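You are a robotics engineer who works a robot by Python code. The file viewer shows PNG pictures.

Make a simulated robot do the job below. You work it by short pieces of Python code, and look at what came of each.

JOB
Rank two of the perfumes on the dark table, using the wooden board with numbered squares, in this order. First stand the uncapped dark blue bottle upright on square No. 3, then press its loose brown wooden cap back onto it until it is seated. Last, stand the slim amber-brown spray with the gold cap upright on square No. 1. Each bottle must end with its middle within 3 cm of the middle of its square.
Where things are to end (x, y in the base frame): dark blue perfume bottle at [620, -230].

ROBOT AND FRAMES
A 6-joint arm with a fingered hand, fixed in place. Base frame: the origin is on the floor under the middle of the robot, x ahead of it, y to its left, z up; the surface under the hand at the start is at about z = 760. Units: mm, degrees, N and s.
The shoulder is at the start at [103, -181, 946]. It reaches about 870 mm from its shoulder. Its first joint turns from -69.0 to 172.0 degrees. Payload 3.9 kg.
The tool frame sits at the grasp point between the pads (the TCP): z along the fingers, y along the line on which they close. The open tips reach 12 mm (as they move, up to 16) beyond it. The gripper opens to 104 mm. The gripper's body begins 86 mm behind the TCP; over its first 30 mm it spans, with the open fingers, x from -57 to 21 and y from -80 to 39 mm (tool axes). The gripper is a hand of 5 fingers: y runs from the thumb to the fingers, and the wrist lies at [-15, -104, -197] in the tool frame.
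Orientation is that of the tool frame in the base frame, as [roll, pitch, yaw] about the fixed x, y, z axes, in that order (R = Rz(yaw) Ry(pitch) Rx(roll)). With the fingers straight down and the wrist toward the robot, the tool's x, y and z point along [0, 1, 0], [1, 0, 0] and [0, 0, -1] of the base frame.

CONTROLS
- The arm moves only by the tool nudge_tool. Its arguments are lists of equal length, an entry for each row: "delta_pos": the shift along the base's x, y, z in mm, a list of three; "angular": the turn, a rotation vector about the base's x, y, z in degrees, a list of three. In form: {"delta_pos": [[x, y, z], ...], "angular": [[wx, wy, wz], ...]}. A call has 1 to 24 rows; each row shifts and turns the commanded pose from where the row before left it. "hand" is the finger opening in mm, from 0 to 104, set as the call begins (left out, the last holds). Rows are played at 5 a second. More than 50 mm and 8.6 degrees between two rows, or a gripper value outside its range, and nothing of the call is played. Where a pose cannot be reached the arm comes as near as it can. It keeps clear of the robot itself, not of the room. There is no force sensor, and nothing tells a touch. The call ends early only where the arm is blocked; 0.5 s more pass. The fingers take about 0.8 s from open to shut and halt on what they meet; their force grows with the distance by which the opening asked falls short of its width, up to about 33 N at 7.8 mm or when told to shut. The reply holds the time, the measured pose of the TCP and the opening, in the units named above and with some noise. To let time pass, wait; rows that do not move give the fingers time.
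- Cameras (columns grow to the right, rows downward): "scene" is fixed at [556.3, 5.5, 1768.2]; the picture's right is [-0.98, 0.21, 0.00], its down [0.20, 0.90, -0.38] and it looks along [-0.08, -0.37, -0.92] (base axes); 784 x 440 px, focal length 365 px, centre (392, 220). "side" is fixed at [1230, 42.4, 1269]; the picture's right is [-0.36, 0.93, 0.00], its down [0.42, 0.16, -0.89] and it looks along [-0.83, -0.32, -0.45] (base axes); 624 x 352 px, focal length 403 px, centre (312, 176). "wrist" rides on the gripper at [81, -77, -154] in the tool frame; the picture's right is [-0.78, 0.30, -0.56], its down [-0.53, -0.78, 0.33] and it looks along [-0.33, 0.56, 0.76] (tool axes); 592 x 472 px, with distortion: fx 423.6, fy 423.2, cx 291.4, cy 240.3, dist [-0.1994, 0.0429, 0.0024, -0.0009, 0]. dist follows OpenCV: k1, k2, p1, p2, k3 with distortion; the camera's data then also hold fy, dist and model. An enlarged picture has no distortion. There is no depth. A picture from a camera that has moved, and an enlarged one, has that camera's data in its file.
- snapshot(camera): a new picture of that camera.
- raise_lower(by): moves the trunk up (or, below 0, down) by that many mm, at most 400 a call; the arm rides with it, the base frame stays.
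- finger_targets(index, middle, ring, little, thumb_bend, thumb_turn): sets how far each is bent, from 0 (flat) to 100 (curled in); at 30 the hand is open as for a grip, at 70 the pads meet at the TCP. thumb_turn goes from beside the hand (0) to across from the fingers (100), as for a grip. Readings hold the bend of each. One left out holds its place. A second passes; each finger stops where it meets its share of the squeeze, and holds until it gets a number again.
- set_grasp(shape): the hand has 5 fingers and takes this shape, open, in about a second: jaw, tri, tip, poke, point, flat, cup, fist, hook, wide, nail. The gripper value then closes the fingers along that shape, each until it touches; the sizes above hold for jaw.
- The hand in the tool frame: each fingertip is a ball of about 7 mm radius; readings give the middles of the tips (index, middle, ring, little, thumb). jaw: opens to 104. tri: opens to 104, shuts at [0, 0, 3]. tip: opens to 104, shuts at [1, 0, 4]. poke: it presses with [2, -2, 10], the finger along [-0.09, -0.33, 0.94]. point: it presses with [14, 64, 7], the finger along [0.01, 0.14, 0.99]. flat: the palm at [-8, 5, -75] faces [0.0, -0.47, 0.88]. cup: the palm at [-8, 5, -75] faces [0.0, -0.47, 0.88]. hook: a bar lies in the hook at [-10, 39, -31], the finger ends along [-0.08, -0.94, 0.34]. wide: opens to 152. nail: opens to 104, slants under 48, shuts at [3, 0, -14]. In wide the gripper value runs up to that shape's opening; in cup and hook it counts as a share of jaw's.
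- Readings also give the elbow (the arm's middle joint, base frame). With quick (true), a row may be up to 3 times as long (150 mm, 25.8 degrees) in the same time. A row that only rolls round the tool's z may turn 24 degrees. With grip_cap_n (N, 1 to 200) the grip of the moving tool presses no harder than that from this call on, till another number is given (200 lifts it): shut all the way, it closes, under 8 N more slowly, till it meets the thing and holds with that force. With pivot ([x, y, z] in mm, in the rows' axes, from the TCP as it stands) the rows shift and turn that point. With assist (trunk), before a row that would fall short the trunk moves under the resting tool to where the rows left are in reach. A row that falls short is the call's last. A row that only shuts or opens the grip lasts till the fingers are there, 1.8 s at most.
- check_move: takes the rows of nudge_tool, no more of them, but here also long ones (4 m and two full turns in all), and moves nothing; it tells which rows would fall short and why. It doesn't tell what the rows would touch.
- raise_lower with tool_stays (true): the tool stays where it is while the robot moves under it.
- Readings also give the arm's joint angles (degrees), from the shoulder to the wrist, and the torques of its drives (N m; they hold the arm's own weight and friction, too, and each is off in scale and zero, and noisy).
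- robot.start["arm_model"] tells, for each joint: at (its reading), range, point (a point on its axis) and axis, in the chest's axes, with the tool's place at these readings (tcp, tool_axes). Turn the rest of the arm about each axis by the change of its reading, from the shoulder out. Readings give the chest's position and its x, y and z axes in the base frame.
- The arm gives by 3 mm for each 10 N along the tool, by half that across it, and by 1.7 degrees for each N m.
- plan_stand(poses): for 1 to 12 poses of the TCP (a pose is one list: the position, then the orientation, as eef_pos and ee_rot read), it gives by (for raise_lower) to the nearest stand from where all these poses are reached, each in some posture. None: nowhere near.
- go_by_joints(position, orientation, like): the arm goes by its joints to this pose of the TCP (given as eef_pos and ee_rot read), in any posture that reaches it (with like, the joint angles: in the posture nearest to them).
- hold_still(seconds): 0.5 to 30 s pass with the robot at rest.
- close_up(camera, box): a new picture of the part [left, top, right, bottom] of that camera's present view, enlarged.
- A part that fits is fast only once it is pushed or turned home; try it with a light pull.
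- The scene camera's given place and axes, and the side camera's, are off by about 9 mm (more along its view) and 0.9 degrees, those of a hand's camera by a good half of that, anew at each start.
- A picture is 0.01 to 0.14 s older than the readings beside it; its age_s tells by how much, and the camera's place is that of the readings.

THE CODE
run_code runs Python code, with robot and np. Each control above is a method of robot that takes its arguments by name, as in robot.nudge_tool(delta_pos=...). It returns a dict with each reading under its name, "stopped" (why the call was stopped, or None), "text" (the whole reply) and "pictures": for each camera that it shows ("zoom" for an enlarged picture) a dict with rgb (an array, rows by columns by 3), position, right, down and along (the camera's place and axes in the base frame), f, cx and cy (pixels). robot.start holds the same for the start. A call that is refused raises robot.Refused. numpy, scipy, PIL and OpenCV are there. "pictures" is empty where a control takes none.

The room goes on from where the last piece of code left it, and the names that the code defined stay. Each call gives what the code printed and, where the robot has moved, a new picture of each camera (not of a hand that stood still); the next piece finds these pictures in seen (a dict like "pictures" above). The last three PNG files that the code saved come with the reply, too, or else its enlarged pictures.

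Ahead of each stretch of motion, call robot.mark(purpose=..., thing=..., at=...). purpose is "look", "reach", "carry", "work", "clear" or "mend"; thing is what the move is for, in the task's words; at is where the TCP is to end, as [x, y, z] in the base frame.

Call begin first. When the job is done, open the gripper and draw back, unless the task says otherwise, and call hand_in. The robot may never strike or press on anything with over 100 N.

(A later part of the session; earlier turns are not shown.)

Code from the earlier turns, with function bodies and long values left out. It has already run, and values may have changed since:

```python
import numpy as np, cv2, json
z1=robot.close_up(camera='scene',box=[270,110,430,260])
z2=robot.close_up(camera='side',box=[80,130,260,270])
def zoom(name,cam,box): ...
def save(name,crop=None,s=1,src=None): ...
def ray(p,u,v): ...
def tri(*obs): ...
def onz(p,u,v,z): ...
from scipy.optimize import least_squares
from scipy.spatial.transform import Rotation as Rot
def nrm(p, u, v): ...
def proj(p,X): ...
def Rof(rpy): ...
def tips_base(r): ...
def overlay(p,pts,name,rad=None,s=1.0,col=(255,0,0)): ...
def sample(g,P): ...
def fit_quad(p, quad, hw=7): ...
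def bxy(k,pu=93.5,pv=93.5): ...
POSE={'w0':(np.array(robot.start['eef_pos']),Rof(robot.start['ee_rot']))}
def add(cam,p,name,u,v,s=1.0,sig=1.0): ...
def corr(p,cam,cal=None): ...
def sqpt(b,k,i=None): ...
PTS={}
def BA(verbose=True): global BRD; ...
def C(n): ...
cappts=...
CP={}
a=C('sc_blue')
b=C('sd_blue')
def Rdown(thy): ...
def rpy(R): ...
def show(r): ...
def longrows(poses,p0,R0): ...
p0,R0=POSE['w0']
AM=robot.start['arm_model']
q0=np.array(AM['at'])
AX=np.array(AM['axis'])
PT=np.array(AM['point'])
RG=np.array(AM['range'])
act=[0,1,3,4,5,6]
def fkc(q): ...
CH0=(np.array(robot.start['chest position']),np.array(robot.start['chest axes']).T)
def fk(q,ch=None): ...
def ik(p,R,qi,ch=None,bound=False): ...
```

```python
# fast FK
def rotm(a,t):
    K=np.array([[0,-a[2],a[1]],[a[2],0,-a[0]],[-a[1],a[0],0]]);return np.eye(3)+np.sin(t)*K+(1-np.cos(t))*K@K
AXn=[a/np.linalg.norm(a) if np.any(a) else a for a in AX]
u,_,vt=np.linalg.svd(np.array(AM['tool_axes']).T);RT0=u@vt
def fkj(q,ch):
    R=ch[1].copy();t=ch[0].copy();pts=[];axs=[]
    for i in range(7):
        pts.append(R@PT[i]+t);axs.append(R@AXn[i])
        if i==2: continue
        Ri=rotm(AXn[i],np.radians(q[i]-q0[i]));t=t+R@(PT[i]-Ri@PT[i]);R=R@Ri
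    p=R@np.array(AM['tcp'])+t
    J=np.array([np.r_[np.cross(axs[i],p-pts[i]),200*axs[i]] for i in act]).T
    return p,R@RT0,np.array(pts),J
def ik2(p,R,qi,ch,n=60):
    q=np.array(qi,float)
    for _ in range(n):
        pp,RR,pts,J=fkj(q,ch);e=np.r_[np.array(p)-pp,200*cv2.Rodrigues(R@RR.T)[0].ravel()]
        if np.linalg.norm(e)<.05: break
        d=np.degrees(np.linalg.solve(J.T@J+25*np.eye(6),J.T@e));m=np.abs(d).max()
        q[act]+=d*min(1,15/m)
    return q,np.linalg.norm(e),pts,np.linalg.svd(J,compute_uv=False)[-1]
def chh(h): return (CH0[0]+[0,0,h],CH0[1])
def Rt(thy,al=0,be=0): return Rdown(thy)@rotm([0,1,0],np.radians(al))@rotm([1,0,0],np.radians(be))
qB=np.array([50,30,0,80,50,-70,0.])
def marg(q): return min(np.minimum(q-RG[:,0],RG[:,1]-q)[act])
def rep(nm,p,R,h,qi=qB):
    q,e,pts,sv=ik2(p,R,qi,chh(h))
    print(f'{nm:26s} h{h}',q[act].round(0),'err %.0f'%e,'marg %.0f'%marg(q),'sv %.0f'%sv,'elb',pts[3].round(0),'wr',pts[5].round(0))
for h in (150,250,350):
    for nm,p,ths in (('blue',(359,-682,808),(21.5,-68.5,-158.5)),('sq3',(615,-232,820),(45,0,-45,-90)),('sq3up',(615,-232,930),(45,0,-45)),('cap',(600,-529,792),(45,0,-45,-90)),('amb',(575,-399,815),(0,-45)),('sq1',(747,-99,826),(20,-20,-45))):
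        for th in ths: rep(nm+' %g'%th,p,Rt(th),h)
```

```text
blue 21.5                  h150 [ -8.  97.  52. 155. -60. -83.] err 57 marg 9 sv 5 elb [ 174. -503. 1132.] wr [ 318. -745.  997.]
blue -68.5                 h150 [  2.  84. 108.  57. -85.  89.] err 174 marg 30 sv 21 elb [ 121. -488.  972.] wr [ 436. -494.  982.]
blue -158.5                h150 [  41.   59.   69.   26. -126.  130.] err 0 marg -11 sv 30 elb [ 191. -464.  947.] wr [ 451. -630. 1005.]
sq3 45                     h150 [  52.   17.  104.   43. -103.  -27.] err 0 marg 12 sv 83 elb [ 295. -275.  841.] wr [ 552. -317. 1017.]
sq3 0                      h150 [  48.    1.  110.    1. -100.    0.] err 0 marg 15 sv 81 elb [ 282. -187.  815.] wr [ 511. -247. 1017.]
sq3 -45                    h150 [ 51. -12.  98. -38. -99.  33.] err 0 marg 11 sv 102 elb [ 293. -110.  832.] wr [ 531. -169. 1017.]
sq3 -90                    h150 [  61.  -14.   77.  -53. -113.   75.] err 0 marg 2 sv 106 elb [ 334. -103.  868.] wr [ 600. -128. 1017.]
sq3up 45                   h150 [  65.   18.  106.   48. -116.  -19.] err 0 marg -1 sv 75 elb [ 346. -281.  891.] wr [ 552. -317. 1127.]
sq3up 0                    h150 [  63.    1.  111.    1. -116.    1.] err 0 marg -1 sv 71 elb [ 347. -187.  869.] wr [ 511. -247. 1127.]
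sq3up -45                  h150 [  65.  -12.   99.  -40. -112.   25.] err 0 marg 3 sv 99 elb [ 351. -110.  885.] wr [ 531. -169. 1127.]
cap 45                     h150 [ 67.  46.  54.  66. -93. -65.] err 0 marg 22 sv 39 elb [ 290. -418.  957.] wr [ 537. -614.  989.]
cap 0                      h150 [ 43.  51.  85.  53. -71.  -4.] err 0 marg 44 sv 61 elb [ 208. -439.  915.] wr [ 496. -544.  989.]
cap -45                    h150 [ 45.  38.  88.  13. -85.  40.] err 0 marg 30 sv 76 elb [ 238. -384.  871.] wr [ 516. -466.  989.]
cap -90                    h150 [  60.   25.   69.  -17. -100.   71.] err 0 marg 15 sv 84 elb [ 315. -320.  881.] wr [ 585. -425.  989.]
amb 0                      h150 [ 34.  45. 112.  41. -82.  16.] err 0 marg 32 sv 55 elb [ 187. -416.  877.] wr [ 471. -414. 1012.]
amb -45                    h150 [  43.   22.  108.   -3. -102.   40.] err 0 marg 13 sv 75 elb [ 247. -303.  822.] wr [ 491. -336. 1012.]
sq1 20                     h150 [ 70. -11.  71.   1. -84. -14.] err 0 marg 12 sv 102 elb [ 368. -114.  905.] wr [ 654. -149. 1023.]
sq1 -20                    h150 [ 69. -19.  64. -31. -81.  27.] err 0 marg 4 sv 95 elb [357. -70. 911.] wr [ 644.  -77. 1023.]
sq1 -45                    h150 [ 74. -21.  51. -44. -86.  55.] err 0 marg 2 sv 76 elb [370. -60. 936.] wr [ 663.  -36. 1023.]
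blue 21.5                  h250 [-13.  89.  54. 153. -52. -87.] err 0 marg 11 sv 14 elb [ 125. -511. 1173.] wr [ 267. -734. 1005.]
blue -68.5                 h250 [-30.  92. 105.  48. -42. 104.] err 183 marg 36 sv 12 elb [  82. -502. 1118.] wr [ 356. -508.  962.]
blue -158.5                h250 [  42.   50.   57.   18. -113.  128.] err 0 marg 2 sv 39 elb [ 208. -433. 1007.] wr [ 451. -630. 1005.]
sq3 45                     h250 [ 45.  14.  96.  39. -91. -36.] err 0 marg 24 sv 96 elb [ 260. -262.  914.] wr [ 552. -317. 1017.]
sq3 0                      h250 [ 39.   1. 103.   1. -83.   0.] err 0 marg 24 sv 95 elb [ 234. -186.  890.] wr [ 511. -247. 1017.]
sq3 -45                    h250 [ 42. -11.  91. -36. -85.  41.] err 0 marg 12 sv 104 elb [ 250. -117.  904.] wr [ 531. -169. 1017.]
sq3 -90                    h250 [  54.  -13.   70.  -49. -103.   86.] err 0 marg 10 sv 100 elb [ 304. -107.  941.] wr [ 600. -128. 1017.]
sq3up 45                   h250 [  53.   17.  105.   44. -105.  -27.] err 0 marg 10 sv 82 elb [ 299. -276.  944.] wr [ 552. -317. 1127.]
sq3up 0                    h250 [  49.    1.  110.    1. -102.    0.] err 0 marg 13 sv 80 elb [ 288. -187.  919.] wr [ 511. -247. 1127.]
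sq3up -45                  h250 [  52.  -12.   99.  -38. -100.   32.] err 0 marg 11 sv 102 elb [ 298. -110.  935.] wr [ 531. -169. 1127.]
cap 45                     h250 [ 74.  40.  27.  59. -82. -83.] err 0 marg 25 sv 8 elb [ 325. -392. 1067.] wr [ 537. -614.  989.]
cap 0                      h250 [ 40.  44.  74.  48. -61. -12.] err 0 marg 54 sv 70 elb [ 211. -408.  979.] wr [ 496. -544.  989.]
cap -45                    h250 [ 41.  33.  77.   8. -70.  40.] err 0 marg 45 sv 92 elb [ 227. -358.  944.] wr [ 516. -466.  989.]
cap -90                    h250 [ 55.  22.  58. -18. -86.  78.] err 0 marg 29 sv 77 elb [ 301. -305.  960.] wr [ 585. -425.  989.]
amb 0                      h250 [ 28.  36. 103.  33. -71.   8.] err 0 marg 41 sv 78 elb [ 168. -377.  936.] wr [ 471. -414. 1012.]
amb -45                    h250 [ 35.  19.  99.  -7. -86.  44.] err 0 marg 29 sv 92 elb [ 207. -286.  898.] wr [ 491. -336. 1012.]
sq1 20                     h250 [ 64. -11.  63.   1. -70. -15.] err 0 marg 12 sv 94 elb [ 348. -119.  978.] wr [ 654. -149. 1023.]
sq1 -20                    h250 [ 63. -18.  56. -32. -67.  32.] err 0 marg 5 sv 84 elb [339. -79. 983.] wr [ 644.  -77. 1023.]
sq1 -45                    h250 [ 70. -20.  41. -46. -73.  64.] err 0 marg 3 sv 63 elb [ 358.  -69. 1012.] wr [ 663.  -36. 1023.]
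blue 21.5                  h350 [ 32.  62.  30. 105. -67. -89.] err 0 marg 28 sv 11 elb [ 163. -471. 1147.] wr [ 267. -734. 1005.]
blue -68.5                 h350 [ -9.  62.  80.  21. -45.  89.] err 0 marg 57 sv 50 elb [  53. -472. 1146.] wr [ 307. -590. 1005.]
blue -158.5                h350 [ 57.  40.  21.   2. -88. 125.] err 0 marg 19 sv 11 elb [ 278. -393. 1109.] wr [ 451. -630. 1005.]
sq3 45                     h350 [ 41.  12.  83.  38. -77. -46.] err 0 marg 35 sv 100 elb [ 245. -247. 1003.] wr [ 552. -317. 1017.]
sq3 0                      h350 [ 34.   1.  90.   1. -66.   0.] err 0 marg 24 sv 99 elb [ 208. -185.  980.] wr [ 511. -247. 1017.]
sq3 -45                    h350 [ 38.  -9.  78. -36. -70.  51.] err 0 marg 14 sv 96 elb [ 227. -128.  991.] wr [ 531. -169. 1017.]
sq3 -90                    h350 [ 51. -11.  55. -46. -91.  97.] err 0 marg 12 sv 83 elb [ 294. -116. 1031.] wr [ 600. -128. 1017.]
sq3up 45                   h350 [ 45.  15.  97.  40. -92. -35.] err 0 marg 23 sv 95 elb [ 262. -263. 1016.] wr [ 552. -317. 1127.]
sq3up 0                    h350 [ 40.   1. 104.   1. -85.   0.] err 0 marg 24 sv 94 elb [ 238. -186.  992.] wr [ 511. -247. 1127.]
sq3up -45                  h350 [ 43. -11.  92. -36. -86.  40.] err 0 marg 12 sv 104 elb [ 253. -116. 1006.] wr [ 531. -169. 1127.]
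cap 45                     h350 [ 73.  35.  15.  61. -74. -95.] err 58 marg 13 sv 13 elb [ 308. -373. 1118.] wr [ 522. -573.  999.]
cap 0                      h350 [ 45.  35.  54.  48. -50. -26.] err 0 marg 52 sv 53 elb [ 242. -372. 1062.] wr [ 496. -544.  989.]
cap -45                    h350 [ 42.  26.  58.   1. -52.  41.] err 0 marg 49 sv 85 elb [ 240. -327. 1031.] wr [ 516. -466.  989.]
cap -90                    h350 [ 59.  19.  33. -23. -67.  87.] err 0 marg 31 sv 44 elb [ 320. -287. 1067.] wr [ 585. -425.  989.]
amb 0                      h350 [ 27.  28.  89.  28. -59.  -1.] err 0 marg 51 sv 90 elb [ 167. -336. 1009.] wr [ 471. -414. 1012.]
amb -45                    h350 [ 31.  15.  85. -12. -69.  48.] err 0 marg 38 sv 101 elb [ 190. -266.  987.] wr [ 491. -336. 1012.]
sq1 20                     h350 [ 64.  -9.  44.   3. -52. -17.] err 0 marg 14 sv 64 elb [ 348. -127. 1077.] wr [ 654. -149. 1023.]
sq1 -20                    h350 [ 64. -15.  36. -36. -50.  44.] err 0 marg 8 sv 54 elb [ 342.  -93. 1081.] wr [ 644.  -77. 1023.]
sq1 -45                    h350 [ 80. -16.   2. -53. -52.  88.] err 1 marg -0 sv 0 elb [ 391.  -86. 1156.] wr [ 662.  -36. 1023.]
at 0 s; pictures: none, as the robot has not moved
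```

```python
def PS(poses): return robot.plan_stand(poses=[list(map(float,p))+rpy(R).round(2).tolist() for p,R in poses])['text']
base=[((615,-232,820),Rt(-45)),((615,-232,940),Rt(-45)),((600,-529,792),Rt(-45)),((600,-529,920),Rt(-45)),((575,-399,815),Rt(-20)),((747,-99,826),Rt(10)),((747,-99,950),Rt(10))]
for al in (0,):
  for zz in (870,900,930):
    print(zz,PS([((359,-682,808),Rt(-68.5,al)),((359,-682,zz),Rt(-68.5,al))]+base))
for h in (280,310,340,370):
    for p in ((359,-682,808),(359,-682,850),(359,-682,890),(350,-640,920),(400,-600,900),(480,-480,930),(550,-350,930)):
        rep(str(p),p,Rt(-68.5 if p[1]<-630 else -60),h)
    rep('sq1',(747,-99,826),Rt(10),h)
```

```text
870 by: None
900 by: None
930 by: None
(359, -682, 808)           h280 [-15.  73.  95.  37. -50.  90.] err 91 marg 49 sv 7 elb [ 103. -510. 1186.] wr [ 340. -554.  983.]
(359, -682, 850)           h280 [-30.  94. 107.  51. -44. 104.] err 201 marg 36 sv 7 elb [  88. -505. 1157.] wr [ 360. -496.  998.]
(359, -682, 890)           h280 [ -2.  75. 116.  55. -74.  83.] err 267 marg 28 sv 13 elb [ 127. -511. 1207.] wr [ 400. -450. 1059.]
(350, -640, 920)           h280 [  5.  71. 128.  57. -94.  88.] err 279 marg 16 sv 7 elb [ 122. -510. 1193.] wr [ 401. -391. 1106.]
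(400, -600, 900)           h280 [-17.  92. 118.  46. -63. 103.] err 148 marg 26 sv 3 elb [  97. -503. 1147.] wr [ 393. -434. 1064.]
(480, -480, 930)           h280 [ 16.  57. 121.  21. -97.  79.] err 0 marg 18 sv 25 elb [ 120. -457. 1042.] wr [ 415. -397. 1127.]
(550, -350, 930)           h280 [  42.    8.  108.  -25. -107.   46.] err 0 marg 8 sv 86 elb [ 251. -224.  931.] wr [ 485. -267. 1127.]
sq1                        h280 [ 62. -12.  59.  -7. -63.  -4.] err 0 marg 11 sv 91 elb [ 338. -109. 1001.] wr [ 647. -132. 1023.]
(359, -682, 808)           h310 [-36.  87.  87.  25. -34. 120.] err 21 marg 30 sv 13 elb [  74. -503. 1185.] wr [ 313. -583.  997.]
(359, -682, 850)           h310 [-23.  80.  97.  39. -47.  98.] err 123 marg 43 sv 25 elb [ 133. -511. 1239.] wr [ 342. -540. 1006.]
(359, -682, 890)           h310 [-24.  91. 110.  53. -49.  99.] err 219 marg 34 sv 13 elb [  86. -501. 1171.] wr [ 374. -485. 1044.]
(350, -640, 920)           h310 [-21.  93. 122.  54. -64. 106.] err 231 marg 22 sv 2 elb [  94. -504. 1182.] wr [ 378. -421. 1075.]
(400, -600, 900)           h310 [-17.  87. 117.  44. -58.  98.] err 159 marg 27 sv 13 elb [  84. -495. 1152.] wr [ 384. -439. 1073.]
(480, -480, 930)           h310 [ 16.  50. 117.  15. -95.  75.] err 0 marg 20 sv 36 elb [ 116. -435. 1043.] wr [ 415. -397. 1127.]
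(550, -350, 930)           h310 [  39.    7.  106.  -25. -103.   49.] err 0 marg 12 sv 90 elb [ 234. -222.  953.] wr [ 485. -267. 1127.]
sq1                        h310 [ 62. -12.  54.  -7. -58.  -4.] err 0 marg 11 sv 83 elb [ 337. -112. 1029.] wr [ 647. -132. 1023.]
(359, -682, 808)           h340 [-12.  65.  82.  22. -44.  92.] err 0 marg 54 sv 42 elb [  54. -481. 1154.] wr [ 307. -590. 1005.]
(359, -682, 850)           h340 [-38.  90.  90.  29. -34. 120.] err 45 marg 28 sv 7 elb [  81. -506. 1223.] wr [ 319. -573. 1030.]
(359, -682, 890)           h340 [-28.  89. 102.  45. -42. 102.] err 166 marg 38 sv 19 elb [  77. -498. 1194.] wr [ 357. -518. 1051.]
(350, -640, 920)           h340 [-23.  91. 123.  56. -55.  99.] err 280 marg 21 sv 8 elb [  83. -501. 1202.] wr [ 363. -415. 1084.]
(400, -600, 900)           h340 [-24.  87. 111.  35. -51. 104.] err 111 marg 33 sv 15 elb [  75. -495. 1185.] wr [ 368. -466. 1074.]
(480, -480, 930)           h340 [ 16.  45. 114.  10. -92.  73.] err 0 marg 23 sv 47 elb [ 113. -415. 1051.] wr [ 415. -397. 1127.]
(550, -350, 930)           h340 [ 36.   7. 104. -25. -98.  51.] err 0 marg 17 sv 94 elb [ 220. -220.  977.] wr [ 485. -267. 1127.]
sq1                        h340 [ 62. -11.  48.  -7. -52.  -3.] err 0 marg 12 sv 73 elb [ 339. -115. 1060.] wr [ 647. -132. 1023.]
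(359, -682, 808)           h370 [ -3.  57.  76.  19. -45.  83.] err 0 marg 63 sv 59 elb [  57. -456. 1137.] wr [ 307. -590. 1005.]
(359, -682, 850)           h370 [-18.  71.  85.  24. -43.  99.] err 0 marg 48 sv 29 elb [  60. -493. 1213.] wr [ 307. -590. 1047.]
(359, -682, 890)           h370 [-30.  85.  93.  33. -38. 109.] err 75 marg 36 sv 20 elb [  72. -499. 1227.] wr [ 334. -562. 1065.]
(350, -640, 920)           h370 [-22.  83. 114.  44. -55.  99.] err 206 marg 30 sv 23 elb [  68. -487. 1195.] wr [ 364. -453. 1094.]
(400, -600, 900)           h370 [-11.  69. 104.  26. -58.  90.] err 46 marg 40 sv 3 elb [  91. -507. 1260.] wr [ 353. -497. 1088.]
(480, -480, 930)           h370 [ 16.  41. 110.   6. -88.  71.] err 0 marg 27 sv 58 elb [ 110. -396. 1063.] wr [ 415. -397. 1127.]
(550, -350, 930)           h370 [ 34.   7. 101. -25. -93.  54.] err 0 marg 22 sv 98 elb [ 207. -217. 1002.] wr [ 485. -267. 1127.]
sq1                        h370 [ 63. -11.  39.  -7. -45.  -2.] err 0 marg 12 sv 58 elb [ 346. -118. 1096.] wr [ 647. -132. 1023.]
at 0 s; pictures: scene, wrist, side
```

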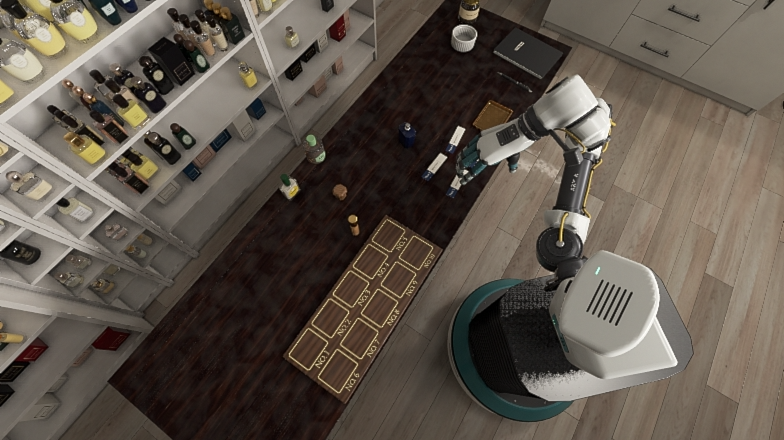

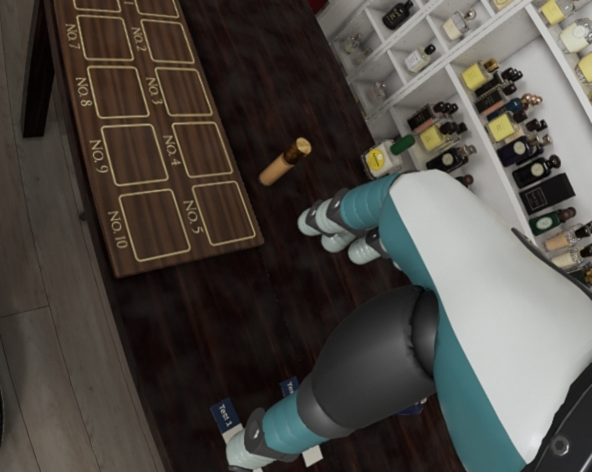

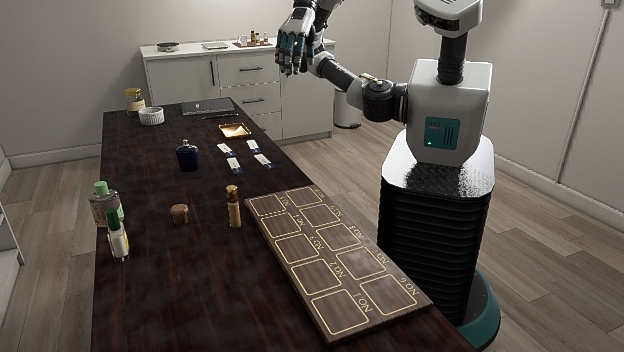

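```python
B0=np.array([358.9,-682.1,806])
def evalg(th,al,h,verbose=False):
    R=Rt(th,al);z=R[:,2]
    ps=[B0-z*85+[0,0,5],B0-z*40,B0,B0+[5,5,35],B0+[30,70,70]]
    q=qB.copy();q,e,_,_=ik2((560,-400,850),Rt(-45),qB,chh(h))
    for s in np.linspace(0,1,5)[1:]:
        Rs=Rot.from_rotvec(s*Rot.from_matrix(R@Rt(-45).T).as_rotvec()).as_matrix()@Rt(-45)
        q,e,_,_=ik2(np.array([560,-400,850])*(1-s)+s*B0,Rs,q,chh(h))
    qg=q.copy();out=[]
    for p in ps:
        q,e,pts,sv=ik2(p,R,qg,chh(h));out.append((e,marg(q),sv,pts[3][2],pts[4][2]))
    out=np.array(out)
    return out[:,0].max(),out[:,1].min(),out[:,2].min(),out[:,3].min(),qg
for h in (200,270,340):
    for th,als in ((21.5,(-15,-30,-45)),(-68.5,(-15,-25,-35,-50)),(-158.5,(0,15,30,45,60))):
        for al in als:
            e,m,sv,ez,qg=evalg(th,al,h)
            if e<1: print(h,th,al,'marg %.0f sv %.0f elbz %.0f'%(m,sv,ez),qg[act].round(0))
```

```text
200 -68.5 -35 marg 1 sv 17 elbz 971 [ 12.  63.  89.  16. -95.  57.]
200 -68.5 -50 marg -0 sv 56 elbz 917 [  29.   47.   75.  -11. -100.   36.]
200 -158.5 0 marg -23 sv 26 elbz 975 [  40.   55.   64.   23. -120.  129.]
200 -158.5 60 marg -15 sv 30 elbz 901 [   9.   48.   89.  -14. -102.  180.]
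270 -68.5 -25 marg 17 sv 22 elbz 1050 [  7.  60.  85.  17. -81.  66.]
270 -68.5 -35 marg 8 sv 49 elbz 998 [ 19.  50.  77.   2. -88.  52.]
270 -68.5 -50 marg 8 sv 66 elbz 965 [ 31.  40.  63. -18. -90.  39.]
270 -158.5 0 marg -14 sv 33 elbz 1019 [  43.   48.   52.   15. -109.  128.]
270 -158.5 15 marg -10 sv 18 elbz 1009 [  27.   50.   71.   17. -107.  146.]
270 -158.5 45 marg -10 sv 32 elbz 965 [ 15.  44.  80.  -7. -97. 170.]
270 -158.5 60 marg -10 sv 69 elbz 943 [ 14.  38.  75. -24. -92. 181.]
340 -68.5 -15 marg 33 sv 0 elbz 1090 [  6.  54.  78.  14. -65.  71.]
340 -68.5 -25 marg 22 sv 53 elbz 1058 [ 16.  47.  71.   4. -73.  60.]
340 -68.5 -35 marg 18 sv 66 elbz 1036 [ 25.  41.  62.  -8. -77.  52.]
340 -68.5 -50 marg 17 sv 54 elbz 1019 [ 37.  34.  44. -26. -78.  45.]
340 -158.5 0 marg -4 sv 19 elbz 1066 [ 54.  41.  28.   4. -92. 125.]
340 -158.5 15 marg -1 sv 42 elbz 1049 [ 33.  42.  55.   7. -95. 143.]
340 -158.5 30 marg 4 sv 46 elbz 1030 [ 25.  40.  64.  -2. -91. 158.]
340 -158.5 45 marg -2 sv 66 elbz 1010 [ 21.  36.  64. -16. -86. 171.]
340 -158.5 60 marg -15 sv 73 elbz 994 [ 21.  31.  57. -33. -80. 187.]
at 0 s; pictures: none, as the robot has not moved
```

```python
for al in (-15,-20,-25,-30,-35):
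    R=Rt(-68.5,al);z=R[:,2]
    ps=[(B0-z*85,R),(B0,R),(B0+[30,70,80],R),((615,-232,819),Rt(-45,al))]
    print(al,PS(ps),PS(ps+base[2:]))
for th in (-45,-20,0,45):
    rep('sq3 %d'%th,(615,-232,819),Rt(th,-25),330)
    rep('sq3 up %d'%th,(615,-232,910),Rt(th,-25),330)
# probe the top of the trunk's travel
for zf in (1300,1400,1500,1600):
    force=[((500,-300,zf),Rt(0,0,60))]
    print(zf,PS(force),PS(force+[((747,-99,826),Rt(10))]),PS(force+[((600,-529,792),Rt(-45))]),PS(force+[(B0,Rt(-68.5,-25))]))
```

```text
-15 by: 200.0 by: None
-20 by: 200.0 by: None
-25 by: 100.0 by: 100.0
-30 by: 100.0 by: 100.0
-35 by: 100.0 by: 100.0
sq3 -45                    h330 [ 50. -13.  58. -55. -82.  48.] err 0 marg 10 sv 85 elb [ 285. -106. 1007.] wr [ 590. -109. 1004.]
sq3 up -45                 h330 [ 52. -15.  71. -56. -92.  36.] err 0 marg 8 sv 99 elb [ 295.  -95. 1017.] wr [ 590. -109. 1095.]
sq3 -20                    h330 [ 40. -13.  74. -49. -68.  21.] err 0 marg 10 sv 90 elb [ 236. -106.  980.] wr [ 541. -131. 1004.]
sq3 up -20                 h330 [ 44. -15.  86. -48. -79.  10.] err 0 marg 8 sv 102 elb [254. -92. 993.] wr [ 541. -131. 1095.]
sq3 0                      h330 [ 34. -11.  84. -34. -61.  -3.] err 0 marg 12 sv 85 elb [ 209. -117.  967.] wr [ 511. -162. 1004.]
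sq3 up 0                   h330 [ 39. -13.  96. -33. -75. -12.] err 0 marg 10 sv 96 elb [ 232. -103.  979.] wr [ 511. -162. 1095.]
sq3 45                     h330 [ 31.   3.  97.  15. -65. -54.] err 0 marg 26 sv 95 elb [ 189. -197.  955.] wr [ 492. -257. 1004.]
sq3 up 45                  h330 [ 35.   4. 109.  14. -81. -50.] err 0 marg 27 sv 87 elb [ 214. -200.  963.] wr [ 492. -257. 1095.]
1300 by: None by: None by: None by: None
1400 by: None by: None by: None by: None
1500 by: None by: None by: None by: None
1600 by: None by: None by: None by: None
at 0 s; pictures: scene, wrist, side
```

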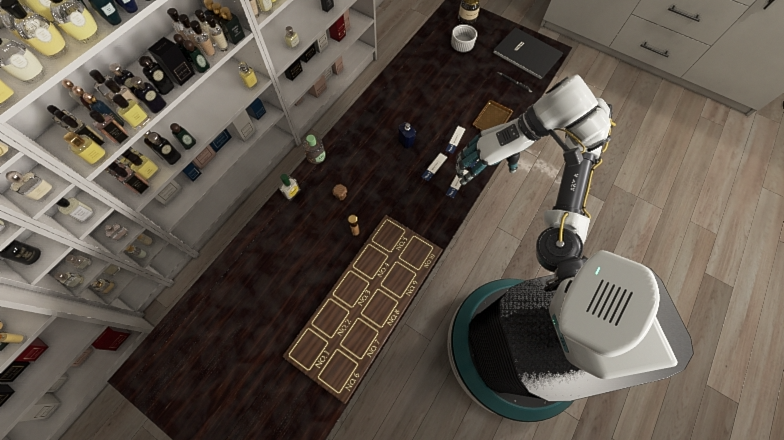

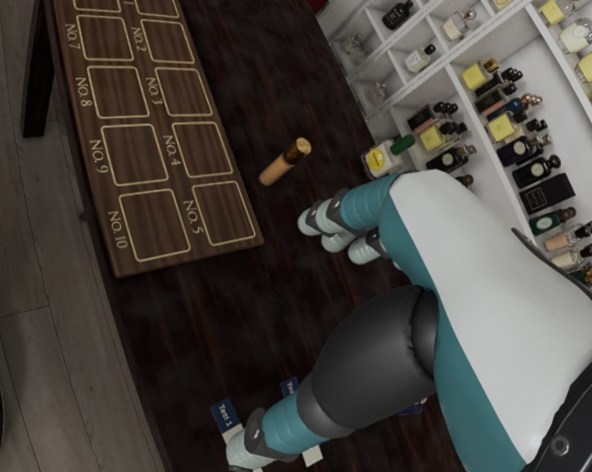

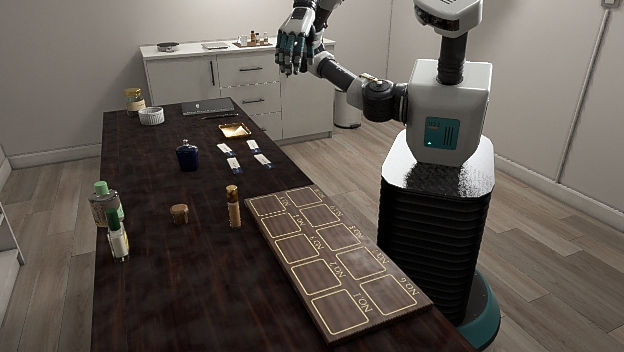

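```python
def PSv(poses):
    t=PS(poses).split(':')[1].strip();return None if t=='None' else float(t)
def setfor(al):
    R=Rt(-68.5,al);z=R[:,2]
    return [(B0-z*85,R),(B0,R),(B0+[30,70,80],R)]
forces={0:[],100:setfor(-25),200:setfor(-15),300:[(B0,Rt(-68.5,0))]}
import time
t0=time.time()
for h,F in forces.items():
    print(h,PSv(F) if F else 0)
    for zz,R in ((826,Rt(0)),(700,Rt(0))):
        lo,hi=560,950
        if PSv(F+[((lo,-300,zz),R)])!=h: print(' lo fails',PSv(F+[((lo,-300,zz),R)]));continue
        for _ in range(7):
            m=(lo+hi)/2
            if PSv(F+[((m,-300,zz),R)])==h: lo=m
            else: hi=m
        print('  z',zz,'xmax',lo, 'wrist',np.array([lo,-300,zz])+R@[-15,-104,-197])
    print(time.time()-t0)
```

```text
0 0
  z 826 xmax 803.75 wrist [ 699.75 -315.   1023.  ]
  z 700 xmax 806.796875 wrist [ 702.796875 -315.        897.      ]
1.805647611618042
100 100.0
  z 826 xmax 764.140625 wrist [ 660.140625 -315.       1023.      ]
  z 700 xmax 742.8125 wrist [ 638.8125 -315.      897.    ]
3.7881600856781006
200 200.0
  z 826 xmax 718.4375 wrist [ 614.4375 -315.     1023.    ]
  z 700 xmax 669.6875 wrist [ 565.6875 -315.      897.    ]
5.709002494812012
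300 200.0
 lo fails 200.0
 lo fails 200.0
6.256316900253296
at 0 s; pictures: scene, wrist, side
```

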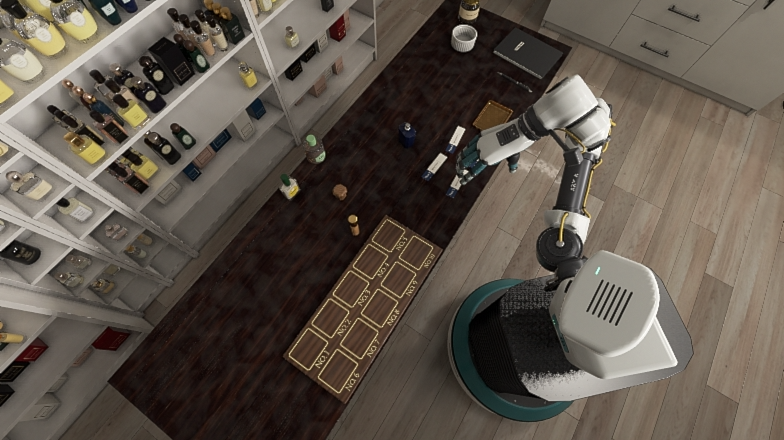

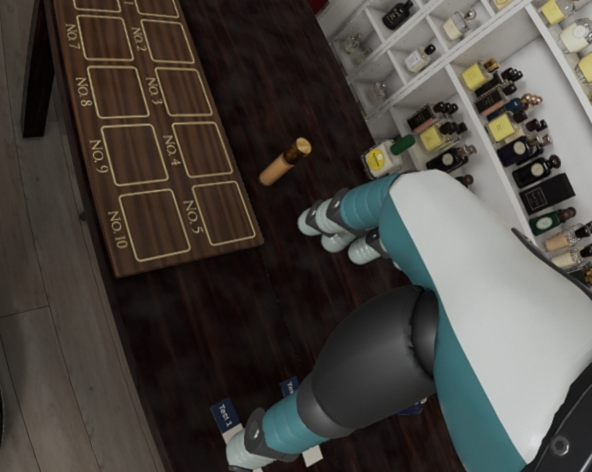

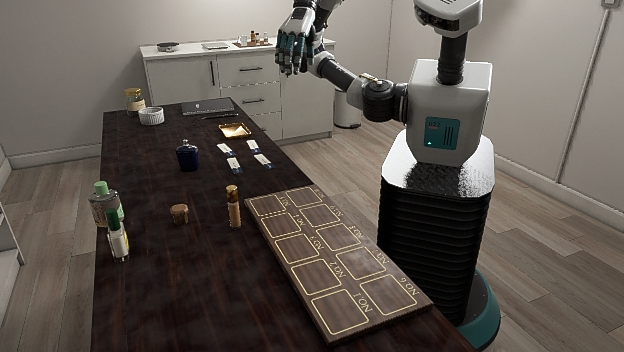

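```python
def chh(h):
    sx=np.polyval(np.polyfit([0,100,200],[104,60,33],2),min(h,300));sz=np.interp(h,[0,100,200,300],[946,1060,1175,1285])
    return (CH0[0]+[sx-104,0,sz-946],CH0[1])
for h in (150,200,250):
    for th,als in ((21.5,(0,-15,-30)),(-68.5,(-15,-20,-25,-35)),(-158.5,(15,30,45))):
        for al in als:
            e,m,sv,ez,qg=evalg(th,al,h)
            if e<1: print(h,th,al,'marg %.0f sv %.0f elbz %.0f'%(m,sv,ez),qg[act].round(0))
for h in (150,200):
    for th in (-45,0,45): rep('sq3 %d'%th,(615,-232,819),Rt(th,-25),h)
    for th in (-45,0,45):
        rep('cap %d'%th,(600,-529,792),Rt(th),h);rep('cap up %d'%th,(600,-500,900),Rt(th),h)
        rep('cap on %d'%th,(615,-232,875),Rt(th),h);rep('cap over %d'%th,(615,-232,930),Rt(th),h)
    for th,al in ((10,0),(30,-25),(45,-30),(60,-35),(-45,30),(-70,40)):
        rep('amb %d %d'%(th,al),(575,-399,815),Rt(th-30,al),h);rep('sq1 %d %d'%(th,al),(747,-99,826),Rt(th,al),h)
```

```text
55.]
200 -68.5 -25 marg 10 sv 53 elbz 960 [ 32.  49.  74.   4. -87.  49.]
200 -68.5 -35 marg 10 sv 63 elbz 949 [ 40.  42.  65. -10. -89.  40.]
200 -158.5 15 marg -10 sv 48 elbz 970 [  51.   42.   54.   -1. -107.  134.]
200 -158.5 30 marg -7 sv 48 elbz 943 [  39.   41.   66.   -6. -104.  148.]
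200 -158.5 45 marg -2 sv 59 elbz 921 [ 33.  39.  70. -17. -99. 160.]
250 21.5 0 marg 32 sv 13 elbz 1097 [ 46.  61.  34.  89. -71. -77.]
250 -68.5 -15 marg 22 sv 50 elbz 1014 [ 27.  49.  71.  10. -74.  57.]
250 -68.5 -20 marg 19 sv 58 elbz 1002 [ 31.  46.  67.   4. -77.  53.]
250 -68.5 -25 marg 18 sv 63 elbz 995 [ 36.  43.  63.  -3. -79.  49.]
250 -68.5 -35 marg 17 sv 59 elbz 990 [ 44.  37.  52. -15. -80.  43.]
250 -158.5 15 marg -2 sv 38 elbz 1013 [ 56.  37.  38.  -6. -96. 136.]
250 -158.5 30 marg 1 sv 60 elbz 985 [ 43.  36.  54. -11. -94. 149.]
250 -158.5 45 marg 6 sv 70 elbz 964 [ 37.  34.  57. -22. -89. 163.]
sq3 -45                    h150 [ 67. -13.  58. -53. -95.  36.] err 0 marg 10 sv 84 elb [ 298. -105.  915.] wr [ 590. -109. 1004.]
sq3 0                      h150 [ 53. -12.  87. -32. -81. -12.] err 0 marg 11 sv 103 elb [ 243. -113.  860.] wr [ 511. -162. 1004.]
sq3 45                     h150 [ 50.   3. 100.  14. -87. -49.] err 0 marg 26 sv 94 elb [ 231. -197.  843.] wr [ 492. -257. 1004.]
cap -45                    h150 [ 58.  29.  68.   4. -76.  33.] err 0 marg 39 sv 83 elb [ 243. -341.  905.] wr [ 516. -466.  989.]
cap up -45                 h150 [ 66.  28.  78.   2. -93.  31.] err 0 marg 22 sv 84 elb [ 272. -337.  932.] wr [ 516. -437. 1097.]
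cap on -45                 h150 [ 63. -10.  85. -35. -98.  36.] err 0 marg 13 sv 115 elb [ 284. -123.  894.] wr [ 531. -169. 1072.]
cap over -45               h150 [  69.  -10.   85.  -36. -104.   33.] err 0 marg 11 sv 115 elb [ 307. -123.  922.] wr [ 531. -169. 1127.]
cap 0                      h150 [ 59.  39.  65.  41. -72. -16.] err 0 marg 43 sv 64 elb [ 229. -387.  934.] wr [ 496. -544.  989.]
cap up 0                   h150 [ 65.  40.  77.  39. -87.  -8.] err 0 marg 28 sv 68 elb [ 243. -391.  956.] wr [ 496. -515. 1097.]
cap on 0                   h150 [ 60.   1.  96.   1. -98.   0.] err 0 marg 17 sv 97 elb [ 275. -185.  878.] wr [ 511. -247. 1072.]
cap over 0                 h150 [  66.    1.   97.    1. -105.    0.] err 0 marg 10 sv 94 elb [ 301. -185.  906.] wr [ 511. -247. 1127.]
cap 45                     h150 [ 95.  35.  11.  45. -84. -86.] err 33 marg 9 sv 8 elb [ 299. -376. 1031.] wr [ 528. -589.  993.]
cap up 45                  h150 [ 90.  37.  38.  50. -98. -66.] err 0 marg 17 sv 24 elb [ 301. -380. 1050.] wr [ 537. -585. 1097.]
cap on 45                  h150 [  65.   13.   88.   39. -104.  -32.] err 0 marg 11 sv 96 elb [ 292. -253.  907.] wr [ 552. -317. 1072.]
cap over 45                h150 [  71.   13.   89.   40. -109.  -29.] err 0 marg 6 sv 92 elb [ 312. -254.  934.] wr [ 552. -317. 1127.]
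amb 10 0                   h150 [ 47.  25.  96.  13. -87.  19.] err 0 marg 28 sv 88 elb [ 205. -319.  861.] wr [ 472. -377. 1012.]
sq1 10 0                   h150 [ 81. -11.  44.  -5. -67.  -2.] err 0 marg 12 sv 61 elb [ 340. -116.  979.] wr [ 647. -132. 1023.]
amb 30 -25                 h150 [ 47.  16.  97.  -4. -84. -11.] err 0 marg 31 sv 95 elb [ 208. -273.  844.] wr [ 471. -329. 1000.]
sq1 30 -25                 h150 [ 75. -16.  51. -17. -62. -27.] err 0 marg 7 sv 74 elb [318. -89. 952.] wr [ 622.  -91. 1011.]
amb 45 -30                 h150 [ 42.  20. 102.   6. -79. -24.] err 0 marg 36 sv 89 elb [ 186. -295.  839.] wr [ 452. -343.  993.]
sq1 45 -30                 h150 [ 71. -14.  58.  -7. -63. -47.] err 0 marg 9 sv 86 elb [310. -98. 936.] wr [ 613. -112. 1004.]
amb 60 -35                 h150 [ 38.  26. 106.  18. -73. -36.] err 0 marg 38 sv 83 elb [ 159. -327.  842.] wr [ 434. -364.  985.]
sq1 60 -35                 h150 [ 69. -12.  64.   6. -65. -67.] err 0 marg 11 sv 97 elb [ 306. -113.  923.] wr [ 607. -139.  996.]
amb -45 30                 h150 [ 40.  18. 101. -12. -84.  83.] err 0 marg 31 sv 93 elb [ 173. -282.  828.] wr [ 440. -327.  978.]
sq1 -45 30                 h150 [ 67. -15.  59. -27. -62.  65.] err 0 marg 8 sv 89 elb [295. -92. 917.] wr [ 594. -104.  989.]
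amb -70 40                 h150 [ 41.   8.  94. -35. -84. 107.] err 0 marg 31 sv 101 elb [ 185. -226.  820.] wr [ 457. -272.  957.]
sq1 -70 40                 h150 [ 65. -20.  54. -51. -60. 103.] err 0 marg 3 sv 76 elb [281. -67. 913.] wr [581. -48. 968.]
sq3 -45                    h200 [ 67. -12.  47. -52. -88.  44.] err 0 marg 11 sv 71 elb [ 286. -111.  971.] wr [ 590. -109. 1004.]
sq3 0                      h200 [ 51. -10.  80. -32. -72.  -7.] err 0 marg 13 sv 97 elb [ 221. -120.  908.] wr [ 511. -162. 1004.]
sq3 45                     h200 [ 47.   3.  93.  14. -77. -52.] err 0 marg 26 sv 101 elb [ 207. -195.  892.] wr [ 492. -257. 1004.]
cap -45                    h200 [ 59.  26.  57.   1. -66.  34.] err 0 marg 49 sv 76 elb [ 240. -325.  959.] wr [ 516. -466.  989.]
cap up -45                 h200 [ 63.  26.  72.   1. -84.  33.] err 0 marg 31 sv 86 elb [ 252. -327.  973.] wr [ 516. -437. 1097.]
cap on -45                 h200 [ 59.  -9.  79. -34. -90.  41.] err 0 marg 14 sv 111 elb [ 258. -127.  936.] wr [ 531. -169. 1072.]
cap over -45               h200 [ 64. -10.  81. -35. -97.  37.] err 0 marg 13 sv 115 elb [ 278. -125.  957.] wr [ 531. -169. 1127.]
cap 0                      h200 [ 62.  35.  52.  39. -63. -23.] err 0 marg 50 sv 52 elb [ 235. -368.  989.] wr [ 496. -544.  989.]
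cap up 0                   h200 [ 62.  37.  71.  38. -79. -11.] err 0 marg 36 sv 70 elb [ 231. -379.  996.] wr [ 496. -515. 1097.]
cap on 0                   h200 [ 56.   1.  91.   1. -89.   0.] err 0 marg 24 sv 105 elb [ 247. -185.  920.] wr [ 511. -247. 1072.]
cap over 0                 h200 [ 61.   1.  93.   1. -96.   0.] err 0 marg 19 sv 101 elb [ 269. -185.  941.] wr [ 511. -247. 1127.]
cap 45                     h200 [ 92.  34.   6.  47. -75. -90.] err 45 marg 4 sv 1 elb [ 289. -367. 1074.] wr [ 513. -575.  997.]
cap up 45                  h200 [ 96.  34.  17.  44. -87. -78.] err 9 marg 15 sv 15 elb [ 294. -371. 1099.] wr [ 533. -577. 1098.]
cap on 45                  h200 [ 62.  12.  82.  37. -96. -38.] err 0 marg 19 sv 98 elb [ 270. -246.  952.] wr [ 552. -317. 1072.]
cap over 45                h200 [  67.   12.   85.   38. -102.  -34.] err 0 marg 13 sv 97 elb [ 287. -249.  972.] wr [ 552. -317. 1127.]
amb 10 0                   h200 [ 45.  22.  88.  10. -78.  18.] err 0 marg 37 sv 99 elb [ 188. -303.  908.] wr [ 472. -377. 1012.]
sq1 10 0                   h200 [ 85. -10.  25.  -4. -52.  -1.] err 0 marg 13 sv 28 elb [ 338. -122. 1057.] wr [ 647. -132. 1023.]
amb 30 -25                 h200 [ 44.  14.  89.  -6. -73. -10.] err 0 marg 37 sv 100 elb [ 187. -262.  892.] wr [ 471. -329. 1000.]
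sq1 30 -25                 h200 [ 76. -15.  37. -18. -50. -23.] err 0 marg 8 sv 52 elb [ 313.  -97. 1016.] wr [ 622.  -91. 1011.]
amb 45 -30                 h200 [ 40.  18.  93.   3. -69. -24.] err 0 marg 41 sv 97 elb [ 166. -280.  887.] wr [ 452. -343.  993.]
sq1 45 -30                 h200 [ 72. -13.  46.  -6. -51. -47.] err 0 marg 10 sv 67 elb [ 303. -104.  996.] wr [ 613. -112. 1004.]
amb 60 -35                 h200 [ 36.  22.  97.  15. -64. -39.] err 0 marg 45 sv 93 elb [ 143. -306.  888.] wr [ 434. -364.  985.]
sq1 60 -35                 h200 [ 70. -11.  52.   8. -54. -69.] err 0 marg 12 sv 80 elb [ 297. -119.  982.] wr [ 607. -139.  996.]
amb -45 30                 h200 [ 38.  16.  92. -15. -74.  85.] err 0 marg 39 sv 100 elb [ 153. -269.  878.] wr [ 440. -327.  978.]
sq1 -45 30                 h200 [ 67. -14.  47. -29. -52.  71.] err 0 marg 9 sv 72 elb [ 287. -101.  975.] wr [ 594. -104.  989.]
amb -70 40                 h200 [ 40.   7.  85. -38. -75. 114.] err 0 marg 30 sv 97 elb [ 166. -221.  873.] wr [ 457. -272.  957.]
sq1 -70 40                 h200 [ 66. -18.  40. -55. -52. 114.] err 0 marg 5 sv 60 elb [277. -80. 973.] wr [581. -48. 968.]
at 0 s; pictures: none, as the robot has not moved
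```

```python
robot.mark(purpose='reach',thing='dark blue bottle',at=[359,-682,806])
r=robot.set_grasp(shape='tri');show(r)
r=robot.raise_lower(by=190);show(r);print(r['chest axes']);print(r['text'][:300])
LAST=r
```

```text
{'stopped': None, 'time_s': 0.9, 'eef_pos': [256.8, -359.2, 1061.9], 'ee_rot': [179.9, 0.0, 90.2], 'finger_gap': 102.1, 'shape': 'tri', 'bend': [31.0, 30.0, 92.0, 92.0, 30.0, 97.0], 'fingertips': [[9.7, 58.3, 3.1], [-8.3, 58.5, 4.8], [-25.4, -8.1, -49.5], [-36.9, -8.9, -55.5], [0.3, -59.3, 1.9]], 'joint angles': [89.9, 122.1, 0.0, 129.4, 133.5, -97.0, 32.7], 'joint torques': [-2.42, 4.25, -0.09, -5.0, -0.93, 0.68, -0.01], 'elbow': [-48.9, -460.9, 1036.3], 'trunk travel left (down, up)': [-81.0, 376.0], 'chest position': [67.8, -2.1, 959.2]}
{'stopped': None, 'time_s': 3.9, 'eef_pos': [256.9, -358.3, 1250.2], 'ee_rot': [179.8, 0.0, 90.2], 'finger_gap': 102.1, 'shape': 'tri', 'bend': [31.0, 30.0, 95.0, 96.0, 30.0, 97.0], 'fingertips': [[9.7, 58.3, 3.1], [-8.3, 58.5, 4.8], [-24.8, -7.0, -55.6], [-36.5, -8.2, -61.2], [-0.1, -60.1, 1.7]], 'joint angles': [72.5, 99.8, 0.0, 133.0, 117.9, -105.6, 44.1], 'joint torques': [2.4, 4.92, -0.15, -4.36, -0.89, 0.43, -0.03], 'elbow': [-5.9, -507.5, 1215.1], 'trunk travel left (down, up)': [-271.0, 186.0], 'chest position': [-4.9, -4.6, 1165.9]}
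[[0.9957, 0.0004, -0.0926], [0.0, 1.0, 0.0037], [0.0926, -0.0037, 0.9957]]
time_s: 3.9
eef_pos: [256.9, -358.3, 1250.2]
ee_rot: [179.8, 0.0, 90.2]
finger_gap: 102.1
shape: tri
bend: [31.0, 30.0, 95.0, 96.0, 30.0, 97.0]
fingertips: [[9.7, 58.3, 3.1], [-8.3, 58.5, 4.8], [-24.8, -7.0, -55.6], [-36.5, -8.2, -61.2], [-0.1, -60.1, 1.7]]
joint angles: [72.5, 99.8, 0.0, 133.0, 117
at 4 s; pictures: scene, wrist, side
```

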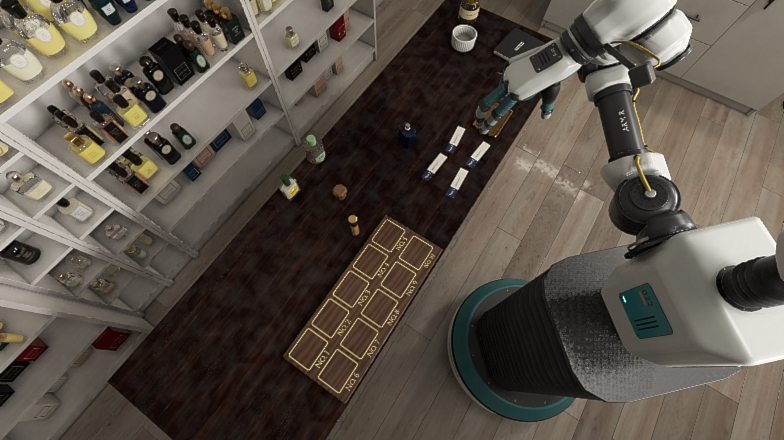

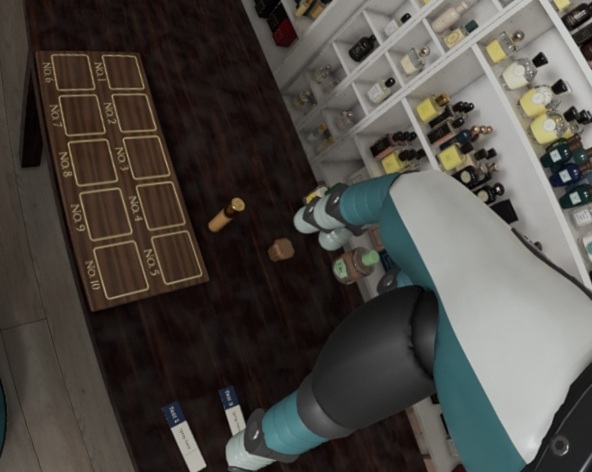

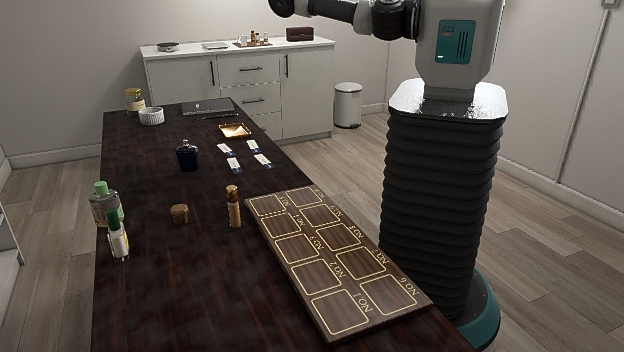

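```python
def setpose(key,r): POSE[key]=(np.array(r['eef_pos']),Rof(r['ee_rot']))
setpose('w1',LAST)
zoom('sc_hand1','scene',[465,35,585,145])
zoom('w1_hand','wrist',[285,170,445,330])
zoom('w1_board','wrist',[25,35,305,320])
save('sc_hand1',s=2);save('w1_hand',s=2);save('w1_board',s=2)
```

```text
sc_hand1 {'f': 1460.2, 'cx': -140.0, 'cy': 740.0} (440, 784, 3)
w1_hand {'f': 1215.3, 'cx': 76.6, 'cy': 209.4} (476, 592, 3)
w1_board {'f': 616.5, 'cx': 510.7, 'cy': 349.3} (476, 592, 3)
at 4 s; pictures: sc_hand1.png, w1_hand.png, w1_board.png
```

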